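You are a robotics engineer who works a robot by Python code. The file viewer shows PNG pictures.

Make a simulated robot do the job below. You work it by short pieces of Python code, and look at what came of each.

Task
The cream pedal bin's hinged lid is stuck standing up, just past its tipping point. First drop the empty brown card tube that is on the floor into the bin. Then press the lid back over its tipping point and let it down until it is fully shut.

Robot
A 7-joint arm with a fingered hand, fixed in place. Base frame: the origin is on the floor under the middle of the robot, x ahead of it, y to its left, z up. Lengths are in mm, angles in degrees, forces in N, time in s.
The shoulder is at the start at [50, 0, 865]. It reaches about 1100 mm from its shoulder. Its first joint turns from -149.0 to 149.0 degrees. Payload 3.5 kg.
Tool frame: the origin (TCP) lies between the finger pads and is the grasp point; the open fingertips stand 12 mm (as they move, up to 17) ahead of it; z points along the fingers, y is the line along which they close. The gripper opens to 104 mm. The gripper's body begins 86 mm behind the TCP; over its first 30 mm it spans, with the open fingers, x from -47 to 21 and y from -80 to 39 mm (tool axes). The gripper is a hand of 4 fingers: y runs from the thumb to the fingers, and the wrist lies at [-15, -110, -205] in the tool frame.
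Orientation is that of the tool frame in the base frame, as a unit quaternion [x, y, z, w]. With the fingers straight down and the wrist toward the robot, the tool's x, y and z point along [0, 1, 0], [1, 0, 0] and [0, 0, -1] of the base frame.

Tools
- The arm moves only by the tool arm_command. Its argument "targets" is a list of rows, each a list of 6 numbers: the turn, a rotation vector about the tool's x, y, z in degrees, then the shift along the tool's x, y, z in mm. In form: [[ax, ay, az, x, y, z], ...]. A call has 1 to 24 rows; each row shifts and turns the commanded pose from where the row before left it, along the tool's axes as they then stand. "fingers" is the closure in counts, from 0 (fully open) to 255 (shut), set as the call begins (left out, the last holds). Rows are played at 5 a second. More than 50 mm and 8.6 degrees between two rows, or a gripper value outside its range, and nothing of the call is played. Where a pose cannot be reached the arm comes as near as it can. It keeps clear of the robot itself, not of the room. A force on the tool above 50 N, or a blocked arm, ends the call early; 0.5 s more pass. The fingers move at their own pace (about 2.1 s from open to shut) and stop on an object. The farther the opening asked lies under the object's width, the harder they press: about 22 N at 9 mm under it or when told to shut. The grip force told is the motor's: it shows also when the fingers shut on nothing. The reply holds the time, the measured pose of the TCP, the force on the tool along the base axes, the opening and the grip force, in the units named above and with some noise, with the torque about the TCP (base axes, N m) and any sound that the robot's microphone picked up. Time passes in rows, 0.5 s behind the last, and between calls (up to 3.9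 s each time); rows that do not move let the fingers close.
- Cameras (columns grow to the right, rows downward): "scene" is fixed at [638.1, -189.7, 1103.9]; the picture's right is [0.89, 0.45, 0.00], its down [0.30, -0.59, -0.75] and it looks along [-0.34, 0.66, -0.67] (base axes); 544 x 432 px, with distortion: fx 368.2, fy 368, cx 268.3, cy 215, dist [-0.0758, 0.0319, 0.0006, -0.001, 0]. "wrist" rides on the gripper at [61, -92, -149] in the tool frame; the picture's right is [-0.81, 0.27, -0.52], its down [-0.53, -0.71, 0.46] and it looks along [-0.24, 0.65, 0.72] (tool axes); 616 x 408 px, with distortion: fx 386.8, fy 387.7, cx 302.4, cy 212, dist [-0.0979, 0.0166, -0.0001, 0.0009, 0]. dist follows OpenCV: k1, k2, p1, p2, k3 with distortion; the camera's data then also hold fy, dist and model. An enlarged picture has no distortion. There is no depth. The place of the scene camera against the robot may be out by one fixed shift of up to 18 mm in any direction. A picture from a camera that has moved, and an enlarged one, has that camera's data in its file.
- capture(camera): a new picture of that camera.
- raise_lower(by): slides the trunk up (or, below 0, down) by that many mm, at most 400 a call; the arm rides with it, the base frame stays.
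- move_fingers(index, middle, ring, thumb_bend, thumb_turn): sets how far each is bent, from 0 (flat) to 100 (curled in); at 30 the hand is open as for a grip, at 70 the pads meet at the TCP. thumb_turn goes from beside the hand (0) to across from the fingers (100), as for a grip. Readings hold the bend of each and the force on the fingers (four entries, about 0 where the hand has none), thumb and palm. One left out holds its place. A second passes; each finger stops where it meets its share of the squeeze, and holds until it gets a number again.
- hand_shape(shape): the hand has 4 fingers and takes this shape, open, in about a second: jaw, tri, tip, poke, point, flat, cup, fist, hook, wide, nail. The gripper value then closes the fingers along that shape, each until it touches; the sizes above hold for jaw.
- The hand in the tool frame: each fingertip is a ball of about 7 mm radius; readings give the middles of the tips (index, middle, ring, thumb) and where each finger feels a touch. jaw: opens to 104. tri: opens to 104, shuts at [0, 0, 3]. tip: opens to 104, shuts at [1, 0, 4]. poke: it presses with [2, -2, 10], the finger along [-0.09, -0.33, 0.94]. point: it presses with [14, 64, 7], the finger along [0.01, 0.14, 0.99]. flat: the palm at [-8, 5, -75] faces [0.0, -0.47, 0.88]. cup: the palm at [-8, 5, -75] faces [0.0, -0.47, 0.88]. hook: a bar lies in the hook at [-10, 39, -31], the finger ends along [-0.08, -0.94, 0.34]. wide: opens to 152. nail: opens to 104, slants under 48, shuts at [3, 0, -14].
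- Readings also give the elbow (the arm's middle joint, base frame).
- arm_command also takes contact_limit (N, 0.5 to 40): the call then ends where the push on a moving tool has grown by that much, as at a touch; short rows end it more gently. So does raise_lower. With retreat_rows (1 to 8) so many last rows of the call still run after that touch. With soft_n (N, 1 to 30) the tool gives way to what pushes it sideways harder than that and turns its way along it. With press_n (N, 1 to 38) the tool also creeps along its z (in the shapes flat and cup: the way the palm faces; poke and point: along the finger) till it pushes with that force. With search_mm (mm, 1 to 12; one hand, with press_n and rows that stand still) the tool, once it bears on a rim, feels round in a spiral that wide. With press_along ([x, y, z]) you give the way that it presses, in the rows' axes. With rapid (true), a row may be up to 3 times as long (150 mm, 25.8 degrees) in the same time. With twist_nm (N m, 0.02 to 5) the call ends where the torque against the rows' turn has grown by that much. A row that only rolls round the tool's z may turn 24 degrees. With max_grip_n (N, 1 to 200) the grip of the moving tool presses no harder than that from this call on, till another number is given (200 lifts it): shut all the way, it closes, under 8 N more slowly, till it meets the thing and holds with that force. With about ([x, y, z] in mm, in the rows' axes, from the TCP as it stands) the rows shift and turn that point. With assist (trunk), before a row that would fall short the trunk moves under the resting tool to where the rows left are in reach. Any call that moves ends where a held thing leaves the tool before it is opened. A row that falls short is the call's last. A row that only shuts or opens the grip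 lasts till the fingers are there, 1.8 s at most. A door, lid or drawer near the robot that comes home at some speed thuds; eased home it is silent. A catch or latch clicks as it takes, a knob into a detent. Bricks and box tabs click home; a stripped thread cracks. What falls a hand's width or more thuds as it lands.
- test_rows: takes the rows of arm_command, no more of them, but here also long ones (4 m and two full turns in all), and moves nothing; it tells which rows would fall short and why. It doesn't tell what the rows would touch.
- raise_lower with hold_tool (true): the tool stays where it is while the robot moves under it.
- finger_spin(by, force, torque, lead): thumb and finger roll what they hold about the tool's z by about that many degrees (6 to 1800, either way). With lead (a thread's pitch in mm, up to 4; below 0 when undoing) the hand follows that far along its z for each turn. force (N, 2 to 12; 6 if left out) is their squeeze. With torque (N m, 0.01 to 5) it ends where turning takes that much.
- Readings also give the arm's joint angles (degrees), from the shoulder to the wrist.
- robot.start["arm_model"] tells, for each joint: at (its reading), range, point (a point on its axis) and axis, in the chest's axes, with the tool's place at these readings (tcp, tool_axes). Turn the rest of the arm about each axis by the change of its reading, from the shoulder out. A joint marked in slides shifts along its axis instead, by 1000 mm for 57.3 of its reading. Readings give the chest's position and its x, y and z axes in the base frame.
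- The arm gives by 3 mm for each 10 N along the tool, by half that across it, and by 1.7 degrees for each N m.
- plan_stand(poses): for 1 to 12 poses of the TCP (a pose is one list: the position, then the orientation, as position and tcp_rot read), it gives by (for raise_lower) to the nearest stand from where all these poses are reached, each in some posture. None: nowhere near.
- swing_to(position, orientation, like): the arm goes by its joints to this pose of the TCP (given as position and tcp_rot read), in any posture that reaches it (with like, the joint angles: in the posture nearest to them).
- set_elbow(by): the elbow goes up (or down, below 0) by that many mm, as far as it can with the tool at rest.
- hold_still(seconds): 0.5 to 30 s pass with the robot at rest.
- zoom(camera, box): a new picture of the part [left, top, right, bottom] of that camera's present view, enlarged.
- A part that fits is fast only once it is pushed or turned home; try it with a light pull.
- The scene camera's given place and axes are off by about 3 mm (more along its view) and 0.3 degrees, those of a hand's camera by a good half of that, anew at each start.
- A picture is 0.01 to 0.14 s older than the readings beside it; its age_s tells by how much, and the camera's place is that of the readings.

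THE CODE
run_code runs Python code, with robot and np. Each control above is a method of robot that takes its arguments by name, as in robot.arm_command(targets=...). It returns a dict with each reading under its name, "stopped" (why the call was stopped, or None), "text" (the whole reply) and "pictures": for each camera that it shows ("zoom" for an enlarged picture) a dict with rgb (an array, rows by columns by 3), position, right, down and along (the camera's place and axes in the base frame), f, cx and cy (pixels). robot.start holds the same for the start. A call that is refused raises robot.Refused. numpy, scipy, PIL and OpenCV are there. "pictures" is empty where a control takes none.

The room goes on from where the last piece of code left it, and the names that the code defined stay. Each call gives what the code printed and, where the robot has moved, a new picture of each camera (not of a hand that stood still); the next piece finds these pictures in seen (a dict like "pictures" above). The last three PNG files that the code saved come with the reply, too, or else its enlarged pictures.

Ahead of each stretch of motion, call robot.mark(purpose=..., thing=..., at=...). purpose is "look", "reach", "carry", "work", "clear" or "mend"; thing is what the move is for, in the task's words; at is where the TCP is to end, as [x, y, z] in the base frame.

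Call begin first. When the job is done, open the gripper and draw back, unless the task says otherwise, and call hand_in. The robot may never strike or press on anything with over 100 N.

Request:
begin()

```text
The code runs in /workdir/runs/start0.
clock: 0.0
position: [395.4, 403.9, 795.2]
tcp_rot: [0.707, 0.707, 0.0, 0.001]
force: [-0.7, -0.1, -0.2]
wrist_torque: [0.01, -0.01, -0.01]
opening: 103.7
grasp_force: 0.1
shape: jaw
bend: [30.0, 30.0, 30.0, 30.0, 97.0]
finger forces: [0.0, 0.1, 0.0, 0.1, 0.1, 0.0]
fingertips: [[6.3, 57.8, 2.4], [-10.2, 59.0, 3.3], [-28.1, 59.3, 0.8], [-0.8, -58.9, 2.2]]
joint angles: [-58.8, 106.7, 2.2, 2.2, -31.1, -86.0, 55.3]
elbow: [236.5, 308.1, 971.6]
trunk travel left (down, up): [-350.0, 360.0]
chest position: [-2.2, 1.0, 865.4]
chest axes: [[1.0, 0.0, 0.0007], [0.0, 1.0, -0.001], [-0.0007, 0.001, 1.0]]
at 0 s; pictures: scene, wrist
```

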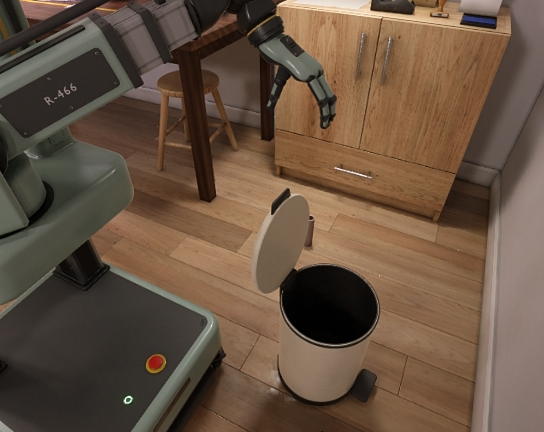

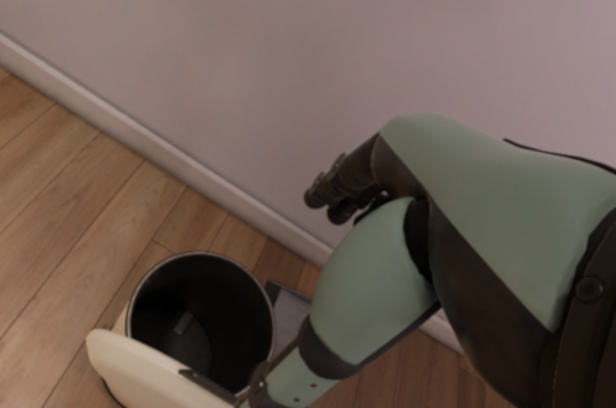

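```python
import json
from PIL import Image
s=robot.start
print(s.keys())
for k,v in s.items():
    if k not in('pictures',): print(k, v)
for c,p in s['pictures'].items():
    print(c,{k:v for k,v in p.items() if k!='rgb'})
z=robot.zoom(camera='scene',box=[230,170,410,420])
p=z['pictures']['zoom']; print({k:v for k,v in p.items() if k!='rgb'}, p['rgb'].shape)
Image.fromarray(p['rgb']).save('z1.png'); Z1=p
z=robot.zoom(camera='scene',box=[270,185,350,265])
p=z['pictures']['zoom']; print({k:v for k,v in p.items() if k!='rgb'}, p['rgb'].shape)
Image.fromarray(p['rgb']).save('z2.png'); Z2=p
```

```text
dict_keys(['stopped', 'text', 'clock', 'position', 'tcp_rot', 'force', 'wrist_torque', 'opening', 'grasp_force', 'shape', 'bend', 'finger forces', 'fingertips', 'joint angles', 'elbow', 'trunk travel left (down, up)', 'chest position', 'chest axes', 'pictures', 'arm_model'])
stopped None
text clock: 0.0
position: [395.4, 403.9, 795.2]
tcp_rot: [0.707, 0.707, 0.0, 0.001]
force: [-0.7, -0.1, -0.2]
wrist_torque: [0.01, -0.01, -0.01]
opening: 103.7
grasp_force: 0.1
shape: jaw
bend: [30.0, 30.0, 30.0, 30.0, 97.0]
finger forces: [0.0, 0.1, 0.0, 0.1, 0.1, 0.0]
fingertips: [[6.3, 57.8, 2.4], [-10.2, 59.0, 3.3], [-28.1, 59.3, 0.8], [-0.8, -58.9, 2.2]]
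joint angles: [-58.8, 106.7, 2.2, 2.2, -31.1, -86.0, 55.3]
elbow: [236.5, 308.1, 971.6]
trunk travel left (down, up): [-350.0, 360.0]
chest position: [-2.2, 1.0, 865.4]
chest axes: [[1.0, 0.0, 0.0007], [0.0, 1.0, -0.001], [-0.0007, 0.001, 1.0]]
clock 0.0
position [395.4, 403.9, 795.2]
tcp_rot [0.707, 0.707, 0.0, 0.001]
force [-0.7, -0.1, -0.2]
wrist_torque [0.01, -0.01, -0.01]
opening 103.7
grasp_force 0.1
shape jaw
bend [30.0, 30.0, 30.0, 30.0, 97.0]
finger forces [0.0, 0.1, 0.0, 0.1, 0.1, 0.0]
fingertips [[6.3, 57.8, 2.4], [-10.2, 59.0, 3.3], [-28.1, 59.3, 0.8], [-0.8, -58.9, 2.2]]
joint angles [-58.8, 106.7, 2.2, 2.2, -31.1, -86.0, 55.3]
elbow [236.5, 308.1, 971.6]
trunk travel left (down, up) [-350.0, 360.0]
chest position [-2.2, 1.0, 865.4]
chest axes [[1.0, 0.0, 0.0007], [0.0, 1.0, -0.001], [-0.0007, 0.001, 1.0]]
arm_model {'at': [-58.84, 106.65, 2.16, 2.16, -31.08, -86.02, 55.26], 'range': [[-147.0, 147.0], [38.0, 138.0], [0.0, 14.0], [0.0, 14.0], [-164.0, 164.0], [-115.0, 115.0], [-172.0, 172.0]], 'point': [[50.5, -0.7, -129.4], [50.6, -0.9, 0.6], [208.2, 259.5, 91.8], [236.8, 306.8, 108.3], [236.8, 306.8, 108.3], [286.3, 388.7, 137.0], [325.4, 388.8, 85.1]], 'axis': [[-0.0007, 0.001, -1.0], [0.8558, -0.5174, -0.0011], [0.4959, 0.8196, 0.287], [0.4959, 0.8196, 0.287], [0.4959, 0.8196, 0.287], [0.6567, -0.5702, 0.4935], [0.6012, 0.0008, -0.7991]], 'slides': [False, False, True, True, False, False, False], 'tcp': [396.7, 403.9, -68.3], 'tool_axes': [[-0.0001, 1.0, 0.0009], [1.0, 0.0001, -0.0008], [-0.0008, 0.0009, -1.0]]}
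scene {'position': array([ 638.1, -189.7, 1103.9]), 'right': array([0.8921, 0.4518, 0.    ]), 'down': array([ 0.3014, -0.595 , -0.7451]), 'along': array([-0.3366,  0.6647, -0.667 ]), 'f': 368.2, 'cx': 268.3, 'cy': 215.0, 'fy': 368.0, 'dist': array([-0.0758,  0.0319,  0.0006, -0.001 ,  0.    ]), 'model': 'radial', 'age_s': 0.033}
wrist {'position': array([304. , 465.1, 944.8]), 'right': array([ 0.2745, -0.8092,  0.5195]), 'down': array([-0.7127, -0.5339, -0.4551]), 'along': array([ 0.6456, -0.2453, -0.7232]), 'f': 386.8, 'cx': 302.4, 'cy': 212.0, 'fy': 387.7, 'dist': array([-0.0979,  0.0166, -0.0001,  0.0009,  0.    ]), 'model': 'radial', 'age_s': 0.024}
{'position': array([ 638.1, -189.7, 1103.9]), 'right': array([0.8921, 0.4518, 0.    ]), 'down': array([ 0.3014, -0.595 , -0.7451]), 'along': array([-0.3366,  0.6647, -0.667 ]), 'f': 623.8, 'cx': 181.1, 'cy': 77.2, 'age_s': 0.033} (435, 544, 3)
{'position': array([ 638.1, -189.7, 1103.9]), 'right': array([0.8921, 0.4518, 0.    ]), 'down': array([ 0.3014, -0.595 , -0.7451]), 'along': array([-0.3366,  0.6647, -0.667 ]), 'f': 1992.9, 'cx': 45.0, 'cy': 163.1, 'age_s': 0.033} (435, 544, 3)
at 0 s; pictures: z1.png, z2.png
```

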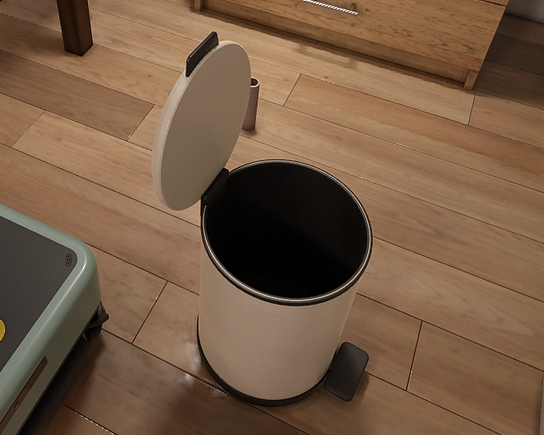

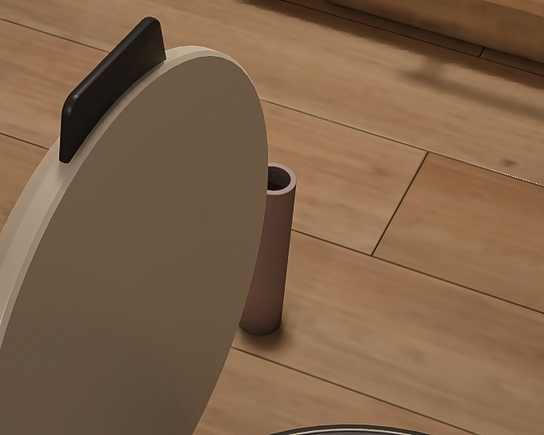

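```python
import cv2
from scipy.spatial.transform import Rotation as Rot
from scipy.optimize import least_squares
np.set_printoptions(precision=2,suppress=True)
def ray(p,u,v):
    if 'dist' in p and p.get('dist') is not None:
        K=np.array([[p['f'],0,p['cx']],[0,p.get('fy',p['f']),p['cy']],[0,0,1.]])
        x,y=cv2.undistortPoints(np.array([[[u,v]]],float),K,np.array(p['dist'],float))[0,0]
    else:
        x,y=(u-p['cx'])/p['f'],(v-p['cy'])/p['f']
    d=np.array(p['along'])+x*np.array(p['right'])+y*np.array(p['down'])
    return np.array(p['position'],float),d/np.linalg.norm(d)
def onz(p,u,v,z):
    o,d=ray(p,u,v); return o+d*(z-o[2])/d[2]
def proj(p,P):
    P=np.atleast_2d(np.array(P,float))-np.array(p['position'])
    c=np.stack([P@np.array(p['right']),P@np.array(p['down']),P@np.array(p['along'])],1)
    x=c[:,0]/c[:,2];y=c[:,1]/c[:,2]
    if 'dist' in p and p.get('dist') is not None:
        k1,k2,p1,p2,k3=p['dist'];r2=x*x+y*y;s=1+k1*r2+k2*r2**2+k3*r2**3
        x,y=x*s+2*p1*x*y+p2*(r2+2*x*x),y*s+p1*(r2+2*y*y)+2*p2*x*y
    return np.stack([p['cx']+p['f']*x,p['cy']+p.get('fy',p['f'])*y],1)
def zoom(cam,box,name=None):
    p=robot.zoom(camera=cam,box=box)['pictures']['zoom']
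    if name: Image.fromarray(p['rgb']).resize((p['rgb'].shape[1]*2,p['rgb'].shape[0]*2),Image.BICUBIC).save(name)
    return p
print(onz(Z2,260,320,0))
for z in (80,90,100,110,120): print(z,onz(Z2,277,179,z))
Z3=zoom('scene',[285,205,335,255],'z3.png')
Z4=zoom('scene',[265,250,395,360],'z4.png')
Z5=zoom('wrist',[70,230,330,408],'z5.png')
for p in (Z3,Z4,Z5): print({k:v for k,v in p.items() if k!='rgb'}, p['rgb'].shape)
```

```text
[308.56 824.35   0.  ]
80 [287.63 894.46  80.  ]
90 [291.05 883.87  90.  ]
100 [294.47 873.28 100.  ]
110 [297.9  862.69 110.  ]
120 [301.32 852.1  120.  ]
{'position': array([ 638.1, -189.7, 1103.9]), 'right': array([0.89, 0.45, 0.  ]), 'down': array([ 0.3 , -0.59, -0.75]), 'along': array([-0.34,  0.66, -0.67]), 'f': 3194.1, 'cx': -90.7, 'cy': 87.1, 'age_s': 0.033} (435, 544, 3)
{'position': array([ 638.1, -189.7, 1103.9]), 'right': array([0.89, 0.45, 0.  ]), 'down': array([ 0.3 , -0.59, -0.75]), 'along': array([-0.34,  0.66, -0.67]), 'f': 1420.7, 'cx': 28.8, 'cy': -135.3, 'age_s': 0.033} (435, 544, 3)
{'position': array([304. , 465.1, 944.8]), 'right': array([ 0.27, -0.81,  0.52]), 'down': array([-0.71, -0.53, -0.46]), 'along': array([ 0.65, -0.25, -0.72]), 'f': 834.2, 'cx': 544.8, 'cy': -38.9, 'age_s': 0.024} (411, 616, 3)
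at 0 s; pictures: z3.png, z4.png, z5.png
```

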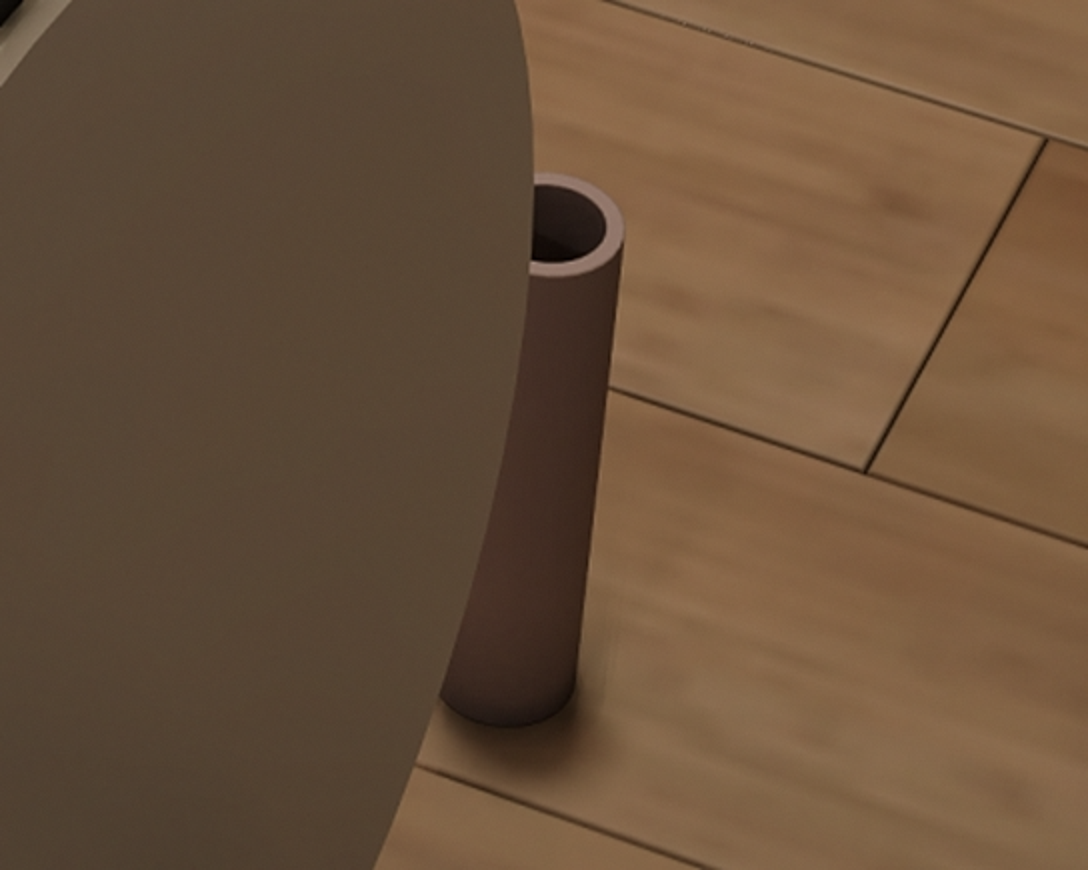

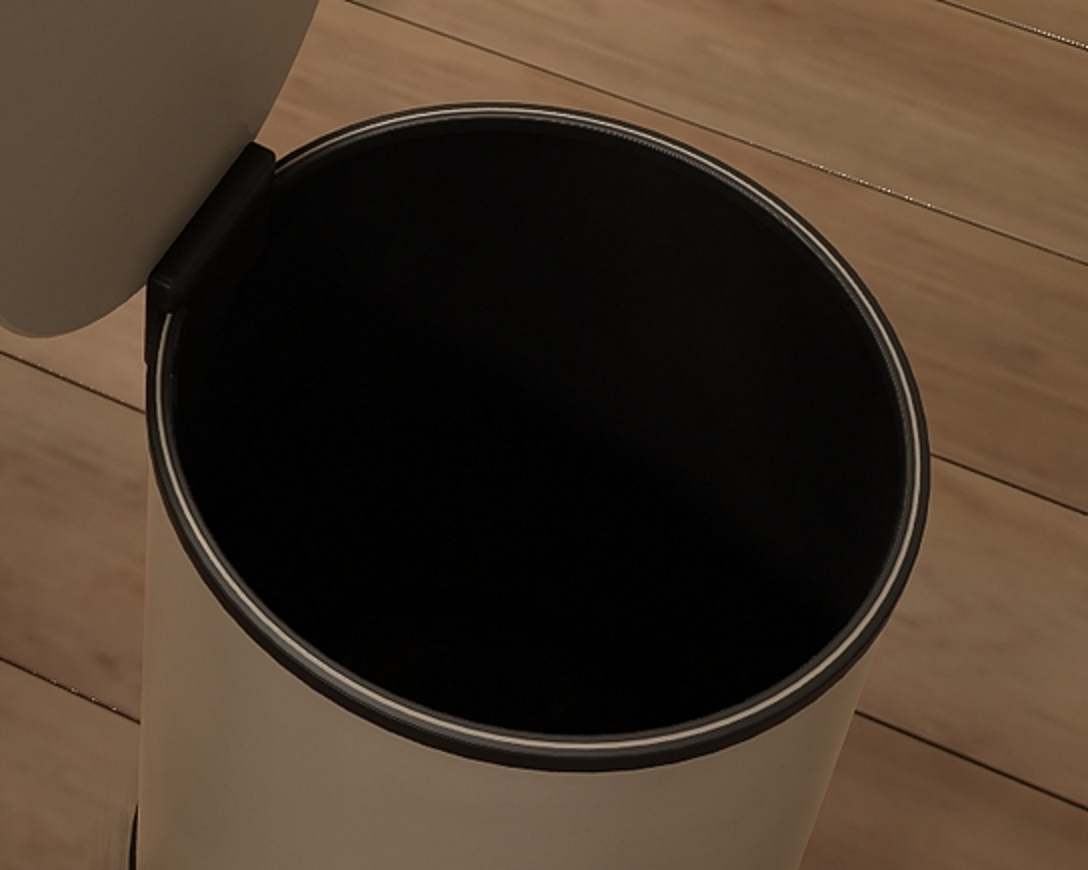

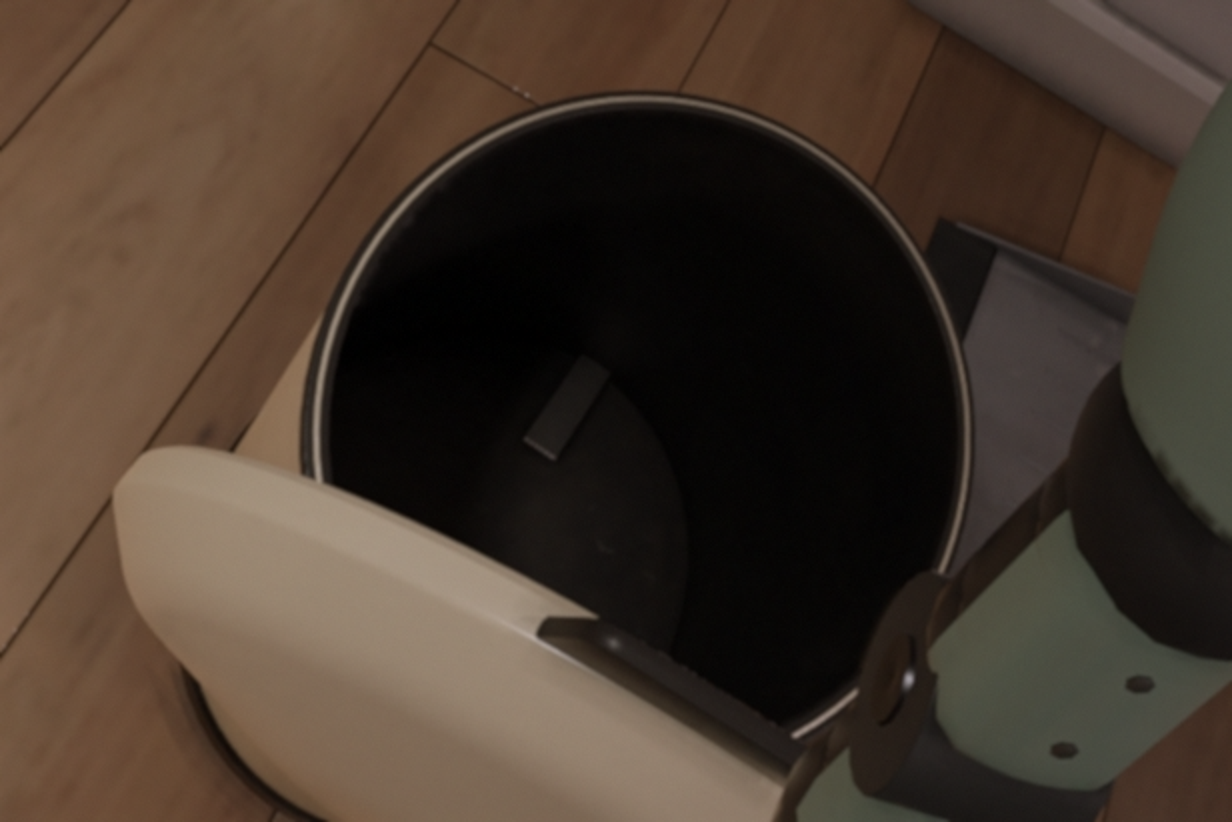

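```python
from scipy.ndimage import map_coordinates
def refine(p,pts,cen,w=3):
    g=p['rgb'].astype(float).mean(2);out=[]
    for q in pts:
        q=np.array(q,float)/2;n=q-np.array(cen)/2;n/=np.linalg.norm(n)
        t=np.linspace(-w,w,41);xy=q+t[:,None]*n
        v=map_coordinates(g,[xy[:,1],xy[:,0]],order=1);out.append(xy[v.argmax()])
    return np.array(out)
sp=refine(Z4,[(500,110),(700,163),(848,290),(916,460),(880,595),(760,705),(590,746),(400,705),(250,590),(161,400),(330,147),(190,500)],(540,430),2.5)
wp=refine(Z5,[(640,101),(780,135),(900,237),(965,430),(945,560),(820,720),(500,135),(400,215),(340,310),(317,430)],(640,430),2.5)
def res(x,sh=False):
    cx,cy,z,r=x[:4];out=[]
    for p,pts in((Z4,sp),(Z5,wp)):
        for u,v in pts:
            P=onz(p,u,v,z); out.append(np.hypot(P[0]-cx,P[1]-cy)-r)
    return np.array(out)
f=least_squares(res,[550,400,300,100]);print(f.x,res(f.x))
def circ(p,pts,z):
    P=np.array([onz(p,u,v,z) for u,v in pts])
    f=least_squares(lambda x:np.hypot(P[:,0]-x[0],P[:,1]-x[1])-x[2],[P[:,0].mean(),P[:,1].mean(),100]);return f.x,np.abs(f.fun).max()
for z in(280,300,320,340,360): print(z,circ(Z4,sp,z),circ(Z5,wp,z))
# base of bin in scene
Z6=zoom('scene',[265,330,395,420],'z6.png')
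Z7=zoom('scene',[240,180,330,300],'z7.png')
# tube
bp=np.array([(441,697),(470,718),(510,727),(550,718),(575,690)])/2
print(circ(Z3,bp,0))
tp=np.array([(540,173),(590,183),(620,210),(623,238),(595,268),(555,277),(530,274)])/2
for z in (120,130,140,150,160):print(z,circ(Z3,tp,z))
```

```text
[531.86 346.79 351.15 117.76] [ 0.34  1.16 -0.8   2.51  1.98  1.28  0.57 -0.77 -3.39 -1.74 -1.28 -3.42
 -2.73 -2.55 -1.59  0.79  2.74  4.83 -1.66 -0.17  1.42  2.46]
280 (array([524.11, 398.39, 128.51]), np.float64(2.68473323526959)) (array([554.64, 331.35, 133.43]), np.float64(0.25345682486957344))
300 (array([526.87, 384.11, 125.39]), np.float64(2.6195618993980077)) (array([547.1 , 335.37, 129.42]), np.float64(0.245831769830545))
320 (array([529.64, 369.84, 122.27]), np.float64(2.55439056071053)) (array([539.56, 339.4 , 125.41]), np.float64(0.23820671504925883))
340 (array([532.41, 355.56, 119.15]), np.float64(2.4892192252506504)) (array([532.02, 343.42, 121.39]), np.float64(0.23058166014759252))
360 (array([535.18, 341.29, 116.03]), np.float64(2.424047887494268)) (array([524.48, 347.44, 117.38]), np.float64(0.22295660536006778))
(array([307.39, 824.98,  17.28]), np.float64(0.15277015388499393))
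120 (array([298.13, 850.89,  17.69]), np.float64(0.20047975307582533))
130 (array([301.59, 840.32,  17.51]), np.float64(0.19844215012693667))
140 (array([305.04, 829.74,  17.33]), np.float64(0.19640454718947353))
150 (array([308.5 , 819.17,  17.15]), np.float64(0.1943669442630771))
160 (array([311.95, 808.59,  16.97]), np.float64(0.19232934133368573))
at 0 s; pictures: z6.png, z7.png
```

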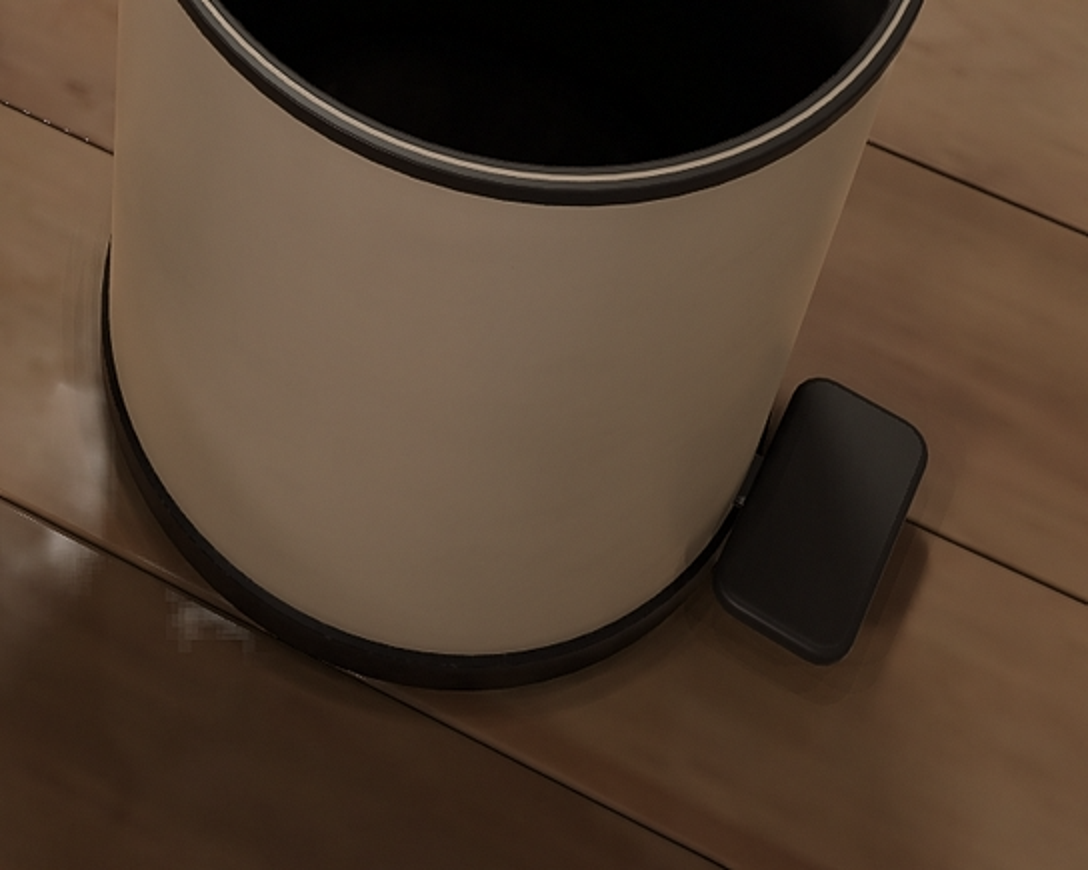

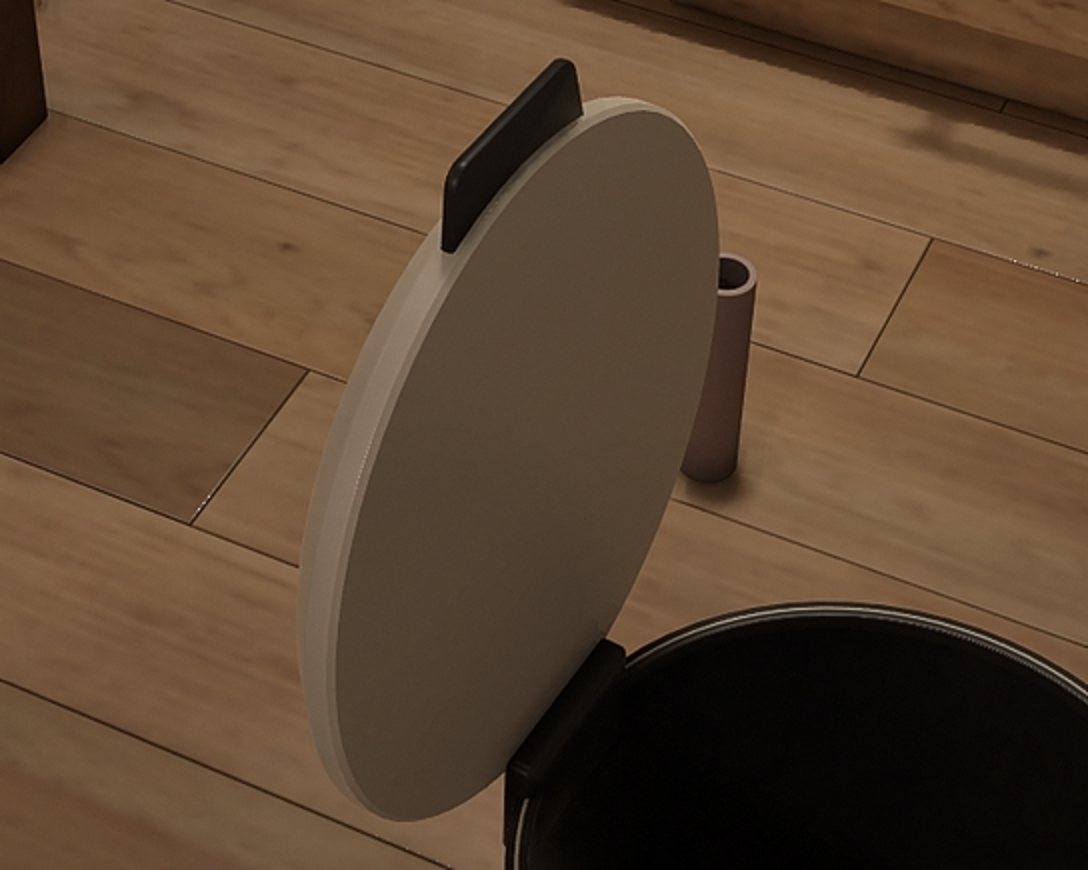

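```python
bp=np.array([(102,300),(115,430),(160,525),(230,605),(330,668),(450,690),(560,678),(650,635)])/2
print(circ(Z6,bp,0))
def ring(p,cen,x0,z,n=72):
    g=p['rgb'].astype(float).mean(2);out=[]
    for a in np.linspace(0,2*np.pi,n,endpoint=False):
        rr=np.linspace(x0[2]-6,x0[2]+6,61)
        P=np.stack([x0[0]+rr*np.cos(a),x0[1]+rr*np.sin(a),z+0*rr],1)
        xy=proj(p,P);v=map_coordinates(g,[xy[:,1],xy[:,0]],order=1)
        ridge=v[8:-8]-np.maximum(v[:-16],v[16:])
        i=ridge.argmax()+8
        if ridge.max()>15: out.append(xy[i])
    return np.array(out)
sp2=ring(Z4,None,[532.4,355.6,119.1],340);print(len(sp2))
for z in(320,340,350,360): print(z,circ(Z4,sp2,z))
Z8=zoom('scene',[250,50,350,140])
R0=Rot.from_quat(s['tcp_rot']);tips=np.array(s['position'])+R0.apply(s['fingertips'])
print(tips)
im=cv2.resize(Z8['rgb'],None,fx=2,fy=2,interpolation=cv2.INTER_CUBIC)
for q in proj(Z8,tips): cv2.circle(im,(int(q[0]*2+.5),int(q[1]*2+.5)),5,(255,0,0),1)
Image.fromarray(im).save('z8.png')
Z9=zoom('scene',[150,0,544,260],'z9.png')
```

```text
(array([533.95, 353.98, 124.7 ]), np.float64(0.9132191884469734))
65
320 (array([529.32, 369.8 , 122.9 ]), np.float64(0.33975238179459666))
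340 (array([532.09, 355.53, 119.76]), np.float64(0.3310841236345681))
350 (array([533.48, 348.39, 118.19]), np.float64(0.32674999791169057))
360 (array([534.87, 341.25, 116.63]), np.float64(0.3224158688215937))
[[453.2  410.2  792.87]
 [454.4  393.7  792.  ]
 [454.7  375.8  794.52]
 [336.5  403.1  792.92]]
at 0 s; pictures: z8.png, z9.png
```

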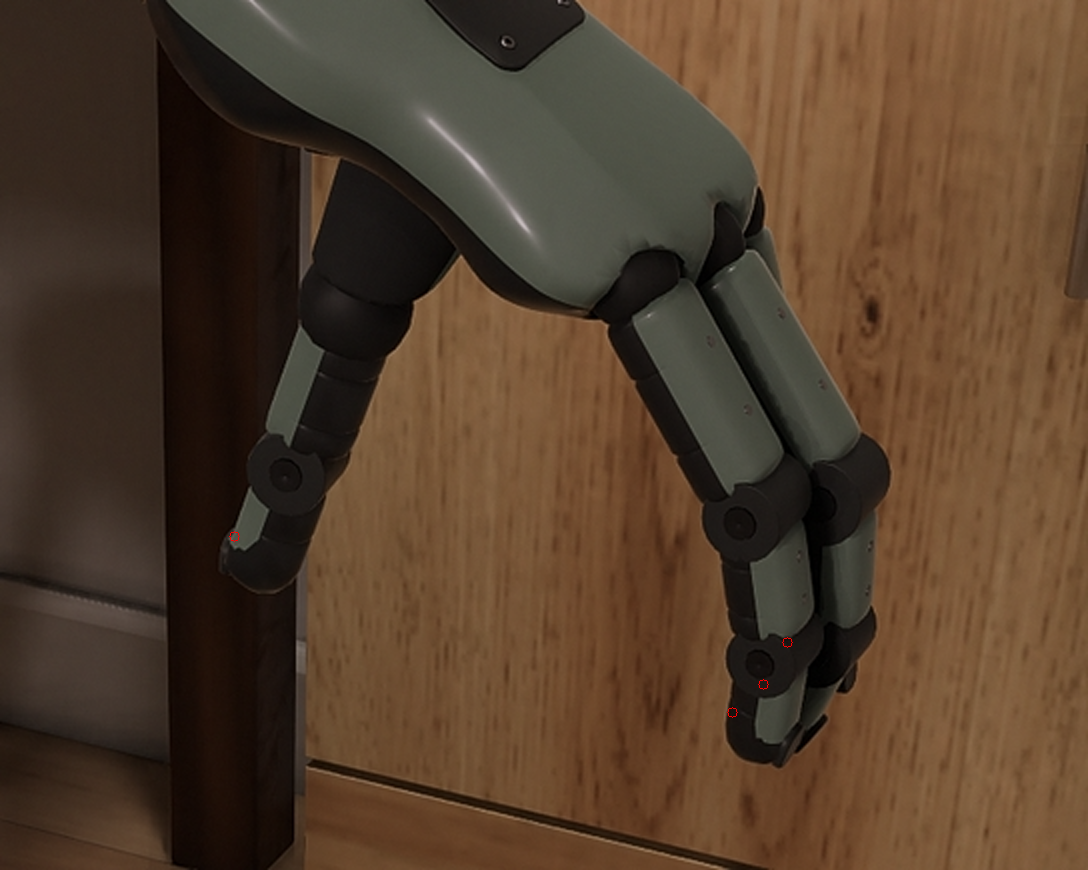

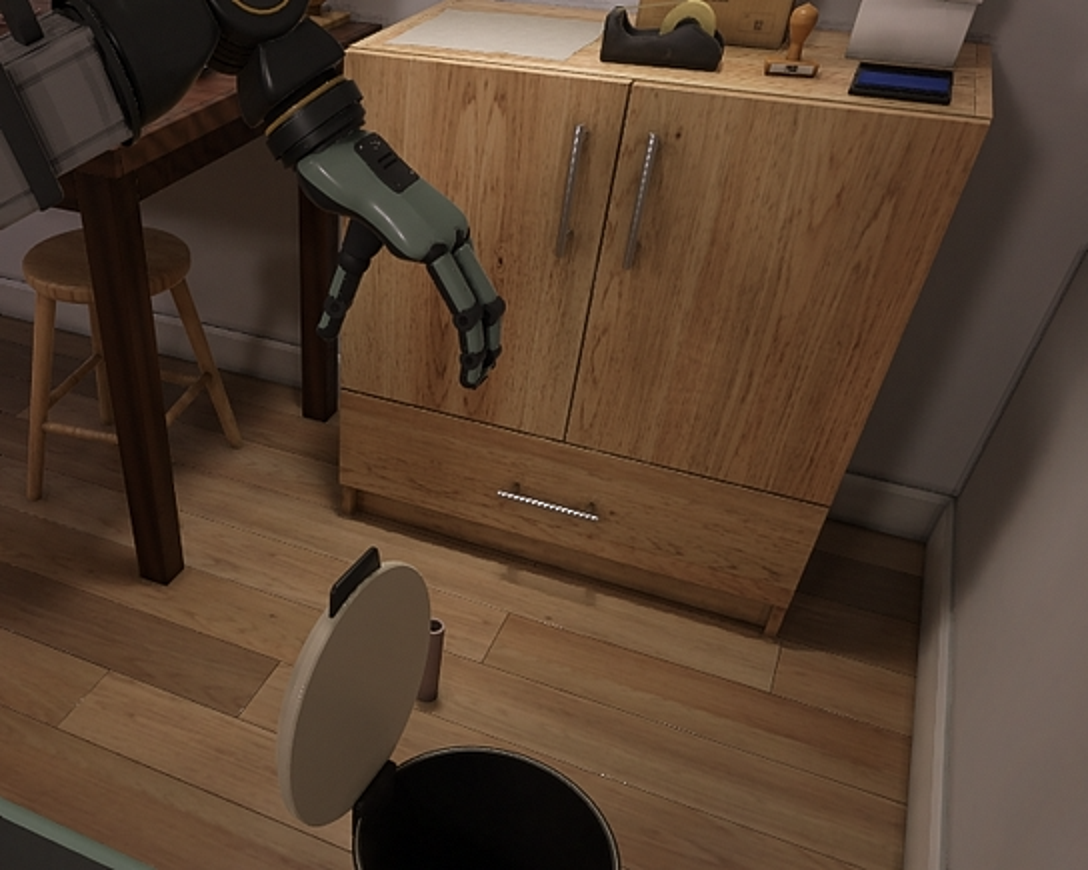

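```python
def shifted(p,d):
    q=dict(p);q['position']=np.array(p['position'])+d;return q
basepts=np.array([(102,300),(115,430),(160,525),(230,605),(330,668),(450,690),(560,678),(650,635)])/2
tippx=np.array([(757,735),(262,563)])/2
def res(x):
    d=x[:3];cx,cy,z,r,rb=x[3:8];out=[]
    for u,v in sp2[::5]:
        P=onz(shifted(Z4,d),u,v,z); out.append((np.hypot(P[0]-cx,P[1]-cy)-r))
    for u,v in wp:
        P=onz(Z5,u,v,z); out.append((np.hypot(P[0]-cx-x[8],P[1]-cy-x[9])-r))
    for u,v in basepts:
        P=onz(shifted(Z6,d),u,v,0); out.append((np.hypot(P[0]-cx,P[1]-cy)-rb)/1.5)
    out+=list(((proj(shifted(Z8,d),tips[[2,3]])-tippx)*0.4/2).ravel())
    out+=list(d/10)+[x[8]/3,x[9]/3]
    return np.array(out)
f=least_squares(res,[0,0,0,530,345,345,120,125,0,0]);print(f.x,np.abs(f.fun).max());D=f.x[:3];BIN=f.x[3:7]
S=shifted(s['pictures']['scene'],D)
for n,(u,v) in dict(wall1=(484,300),wall2=(482,420),wall3=(488,190),cabL=(277,174),cabR=(437,222),leg=(208,201),leg2=(268,140),base=(222,358)).items(): print(n,onz(S,u,v,0))
W=s['pictures']['wrist']
for n,(u,v) in dict(wallw=(150,168),wallw2=(0,66),pan=(270,281),pan2=(310,300)).items(): print(n,onz(W,u,v,0))
bp=np.array([(441,697),(470,718),(510,727),(550,718),(575,690)])/2
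print('tube',circ(shifted(Z3,D),bp,0))
for z in (140,145,150):print(z,circ(shifted(Z3,D),tp,z))
lidpts=np.array([(640,110),(690,135),(715,190),(719,260),(705,370),(670,500),(630,600),(500,775),(450,808),(410,821),(370,808),(345,765),(336,690),(345,570),(380,430),(440,285),(500,198),(570,133)])/2
Z7s=shifted(Z7,D)
def lidres(x,Rl):
    c=x[:3];yaw,ang=np.radians(x[3:5])
    fw=np.array([np.cos(yaw),np.sin(yaw),0]);n=-fw*np.sin(ang)+np.array([0,0,np.cos(ang)])
    out=[]
    for u,v in lidpts:
        o,d=ray(Z7s,u,v);P=o+d*((c-o)@n)/(d@n);out.append(np.linalg.norm(P-c)-Rl)
    return np.array(out)
for Rl in (120,123,126):
    f=least_squares(lidres,[390,345,480,0,100],args=(Rl,));print(Rl,f.x,np.abs(f.fun).max())
```

```text
[ -2.67  -8.32   7.99 529.59 346.89 348.46 119.68 123.54  -0.73  -1.74] 1.1881536576097933
wall1 [994.46 850.79   0.  ]
wall2 [1016.77  402.75    0.  ]
wall3 [ 977.04 1579.8     0.  ]
cabL [ -29.38 1214.53    0.  ]
cabR [ 773.68 1211.58    0.  ]
leg [-225.47  869.79    0.  ]
leg2 [-226.52 1500.32    0.  ]
base [251.4  234.72   0.  ]
wallw [968.03 616.54   0.  ]
wallw2 [ 983.94 1099.63    0.  ]
pan [855.53 161.44  -0.  ]
pan2 [868.95  22.02   0.  ]
tube (array([302.32, 824.01,  17.4 ]), np.float64(0.1538763696611518))
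140 (array([299.61, 829.88,  17.48]), np.float64(0.19803328314248958))
145 (array([301.34, 824.59,  17.39]), np.float64(0.1970144816844801))
150 (array([303.06, 819.3 ,  17.3 ]), np.float64(0.195995680228922))
120 [403.9  346.09 492.05  -5.6   94.91] 2.1430890893711307
123 [398.11 359.69 476.55  -5.6   94.91] 2.1966663107983067
126 [392.32 373.3  461.06  -5.6   94.91] 2.250243488913668
at 0 s; pictures: none, as the robot has not moved
```

```python
from scipy.interpolate import CubicSpline, PchipInterpolator
from scipy.spatial.transform import Slerp
RD=Rot.from_matrix(np.array([[0,1,0],[1,0,0],[0,0,-1.]]).T)
def ori(yaw,pitch=0):
    return Rot.from_euler('z',yaw,degrees=True)*Rot.from_euler('y',pitch,degrees=True)*RD
last=s
def pose(r=None):
    r=r or last
    return np.array(r['position'],float),Rot.from_quat(r['tcp_rot'])
def to_rows(poses,p0,R0):
    rows=[]
    for p,R in poses:
        rows.append([*np.degrees((R0.inv()*R).as_rotvec()),*R0.inv().apply(p-p0)]);p0,R0=p,R
    return [[round(float(a),3) for a in r] for r in rows]
def path(wps,p0=None,R0=None,vmax=45,wmax=7.5,ramp=2.5):
    if p0 is None: p0,R0=pose()
    P=np.array([p0]+[w[0] for w in wps],float);Rs=Rot.concatenate([R0]+[w[1] for w in wps])
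    seg=[max(np.linalg.norm(P[i+1]-P[i])/vmax,np.degrees((Rs[i].inv()*Rs[i+1]).magnitude())/wmax,1e-3) for i in range(len(P)-1)]
    t=np.r_[0,np.cumsum(seg)];cs=PchipInterpolator(t,P) if len(P)>2 else (lambda x:P[0]+np.outer(x/t[-1],P[1]-P[0]))
    sl=Slerp(t,Rs);tt=np.linspace(0,t[-1],400);PP=cs(tt);RR=sl(tt)
    ds=np.maximum(np.linalg.norm(np.diff(PP,axis=0),axis=1)/vmax,np.degrees((RR[:-1].inv()*RR[1:]).magnitude())/wmax)
    L=np.r_[0,np.cumsum(ds)];n=1
    while True:
        w=np.minimum(1,np.minimum(np.arange(1,n+1),np.arange(n,0,-1))/ramp)
        if w.sum()>=L[-1]:break
        n+=1
    ti=np.clip(np.interp(np.cumsum(w)/w.sum()*L[-1],L,tt),0,t[-1])
    return list(zip(cs(ti),sl(ti)))
def show(r):
    for k in('stopped','clock','position','tcp_rot','force','opening','grasp_force','finger forces','joint angles','chest position'): print(k,r.get(k))
    for l in r['text'].split('\n'):
        if not any(l.startswith(k) for k in('clock','position','tcp_rot','force','opening','grasp_force','finger forces','joint angles','chest','wrist_t','shape','elbow','trunk')):print('  ',l)
def go(poses,**kw):
    global last
    rows=to_rows(poses,*pose());last=robot.arm_command(targets=rows,**kw);return last
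TUBE=np.array([302,824,0.])
Rt=ori(78)
ps=[[302,824,120,*Rt.as_quat()],[540,345,430,*ori(85).as_quat()],[385,348,630,*ori(-5,0).as_quat()],[680,335,360,*ori(-5,55).as_quat()]]
print(robot.plan_stand(poses=[list(map(float,p)) for p in ps])['text'])
print(robot.plan_stand(poses=[list(map(float,p)) for p in ps[:1]])['text'])
pl=path([((300,815,430),Rt)])
rows=to_rows(pl,*pose());print(np.array(rows));print(robot.test_rows(targets=rows)['text'])
```

```text
by: -300.0
by: -300.0
[[ 0.    0.   -2.33 12.29 -2.86 10.88]
 [ 0.    0.01 -4.66 24.79 -4.72 21.76]
 [ 0.    0.01 -5.82 31.36 -3.37 27.21]
 [ 0.    0.01 -5.82 31.53 -0.17 27.21]
 [ 0.    0.01 -5.82 31.38  3.03 27.22]
 [ 0.    0.01 -5.82 30.91  6.2  27.22]
 [ 0.    0.01 -5.82 30.12  9.3  27.23]
 [ 0.    0.01 -5.82 29.01 12.3  27.23]
 [ 0.    0.01 -5.82 27.61 15.18 27.23]
 [ 0.    0.01 -5.82 25.92 17.91 27.24]
 [ 0.    0.01 -5.82 23.97 20.44 27.24]
 [ 0.    0.01 -5.82 21.77 22.77 27.25]
 [ 0.    0.01 -5.82 19.34 24.86 27.25]
 [ 0.    0.01 -4.66 13.37 21.36 21.8 ]
 [ 0.    0.   -2.33  5.8  11.19 10.9 ]]
every row is in reach
fingertips at the last pose, as now bent (base frame): [[306.0, 874.0, 429.0], [323.0, 872.0, 428.0], [340.0, 868.0, 432.0], [288.0, 759.0, 430.0]]
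at 0 s; pictures: scene, wrist
```

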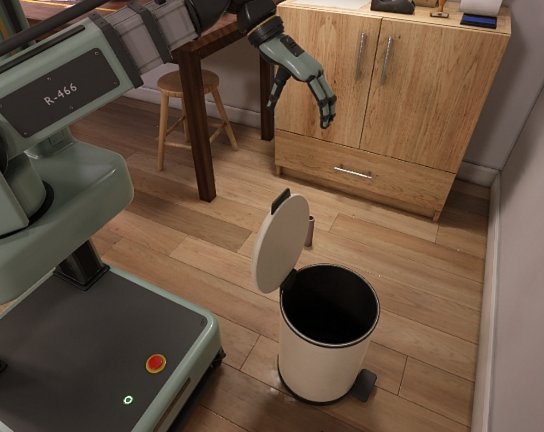

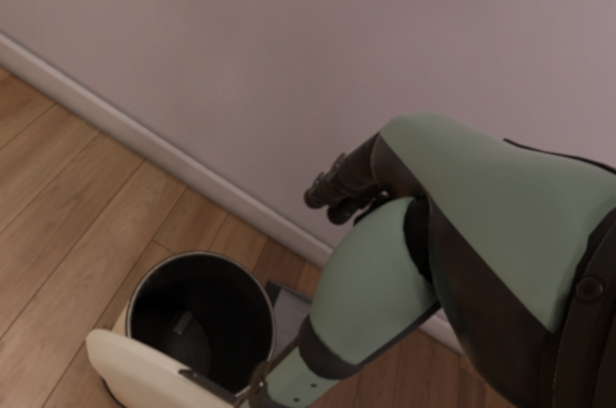

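```python
robot.mark(purpose='reach',thing='brown card tube',at=[302,824,120])
r=go(path([((301,824,500),Rt)]));show(r)
if not r['stopped']:
    last=robot.raise_lower(by=-250);show(last)
```

```text
stopped None
clock 3.5
position [299.8, 825.0, 499.7]
tcp_rot [0.103, 0.995, 0.0, -0.001]
force [-0.1, 0.7, -0.3]
opening 103.7
grasp_force 0.0
finger forces [0.0, 0.0, 0.2, 0.0, 0.0, 0.0]
joint angles [-71.2, 78.1, 10.6, 10.6, 6.5, -41.4, -10.2]
chest position [-2.2, 1.4, 865.4]
   bend: [30.0, 30.0, 30.0, 30.0, 97.0]
   fingertips: [[6.3, 57.8, 2.4], [-10.2, 59.0, 3.3], [-28.1, 59.3, 0.8], [-0.8, -58.9, 2.2]]
   joints allow a turn about the tool's z of: [90.0, -70.0]
stopped None
clock 6.9
position [299.6, 824.5, 251.0]
tcp_rot [0.104, 0.995, -0.001, -0.001]
force [0.0, 0.6, 0.0]
opening 103.7
grasp_force 0.1
finger forces [0.0, 0.0, 0.0, 0.1, 0.0, 0.1]
joint angles [-71.3, 78.0, 10.6, 10.6, 6.2, -41.4, -9.9]
chest position [-1.5, 0.6, 615.8]
   bend: [30.0, 30.0, 30.0, 30.0, 97.0]
   fingertips: [[6.3, 57.8, 2.4], [-10.2, 59.0, 3.3], [-28.1, 59.3, 0.8], [-0.8, -58.9, 2.2]]
at 7 s; pictures: scene, wrist
```

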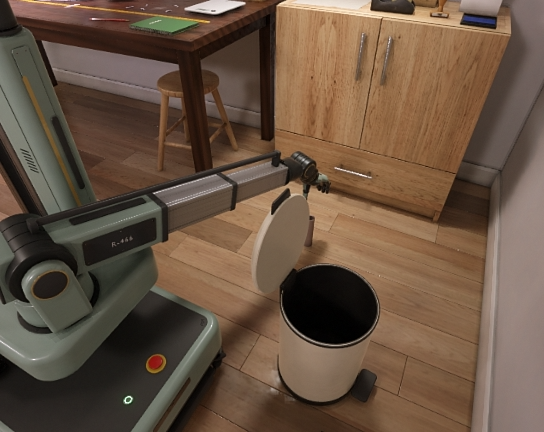

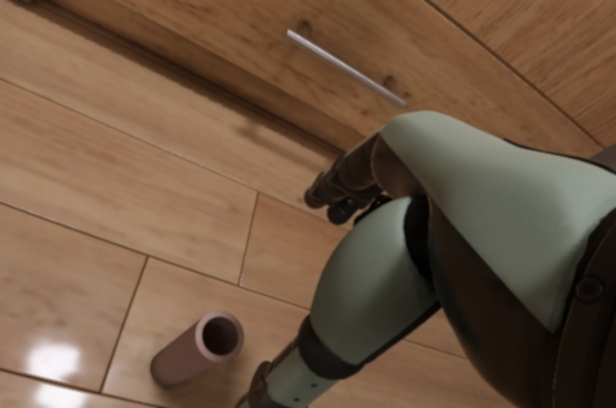

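```python
ZT=zoom('wrist',[135,295,265,400],'zt.png')
im=cv2.resize(ZT['rgb'],None,fx=2,fy=2,interpolation=cv2.INTER_CUBIC)
a=np.linspace(0,2*np.pi,40)
for z in(0,145):
    for q in proj(ZT,np.stack([302+17.4*np.cos(a),824+17.4*np.sin(a),z+0*a],1)): cv2.circle(im,(int(q[0]*2+.5),int(q[1]*2+.5)),2,(0,255,0),-1)
Image.fromarray(im).save('zt.png')
```

```text
at 7 s; pictures: zt.png
```

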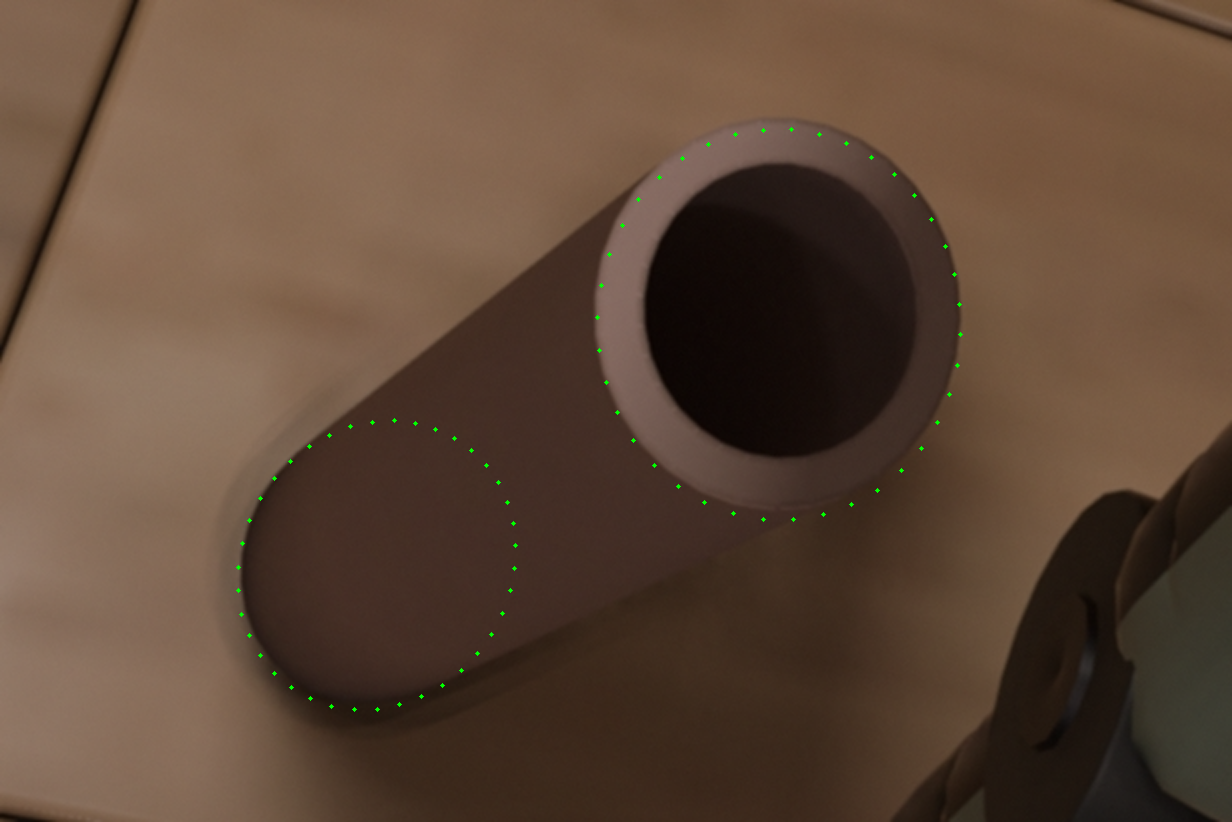

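```python
robot.mark(purpose='reach',thing='brown card tube',at=[300,825,118])
r=go(path([((300.2,825,118),Rt)],vmax=32),fingers=105);show(r)
if not r['stopped']:
    last=robot.arm_command(targets=[[0]*6],fingers=255,max_grip_n=8);show(last)
```

```text
stopped None
clock 9.1
position [300.5, 825.8, 117.0]
tcp_rot [0.105, 0.994, 0.0, 0.0]
force [0.3, 0.1, 0.2]
opening 61.1
grasp_force 0.1
finger forces [0.0, 0.0, 0.1, 0.1, 0.1, 0.0]
joint angles [-71.3, 68.8, 11.7, 11.7, 7.8, -32.2, -11.8]
chest position [-1.5, 0.6, 615.8]
   bend: [46.0, 46.0, 46.0, 47.0, 100.0]
   fingertips: [[6.2, 37.8, 4.1], [-10.8, 38.9, 4.0], [-26.7, 39.0, 0.8], [0.5, -38.1, 3.6]]
   joints allow a turn about the tool's z of: [70.0, -50.0]
stopped None
clock 11.2
position [300.1, 825.8, 117.6]
tcp_rot [0.105, 0.994, 0.0, 0.0]
force [-0.2, 0.0, 0.4]
opening 26.2
grasp_force 5.5
finger forces [3.8, 1.1, 0.0, 0.1, 5.1, 0.0]
joint angles [-71.3, 68.8, 11.7, 11.7, 7.7, -32.2, -11.8]
chest position [-1.5, 0.6, 615.8]
   mean force: [0.09, 0.27, 0.13]
   bend: [61.0, 61.0, 66.0, 58.0, 100.0]
   fingertips: [[5.7, 19.3, 4.4], [-11.2, 19.0, 3.5], [-27.1, 13.8, 0.3], [0.0, -23.5, 4.3]]
   touch: [[3.9, 13.5, 3.7], [-8.2, 13.4, 3.3], -, [-1.0, -19.2, 3.3]]
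   joints allow a turn about the tool's z of: [70.0, -50.0]
at 11 s; pictures: scene, wrist
```

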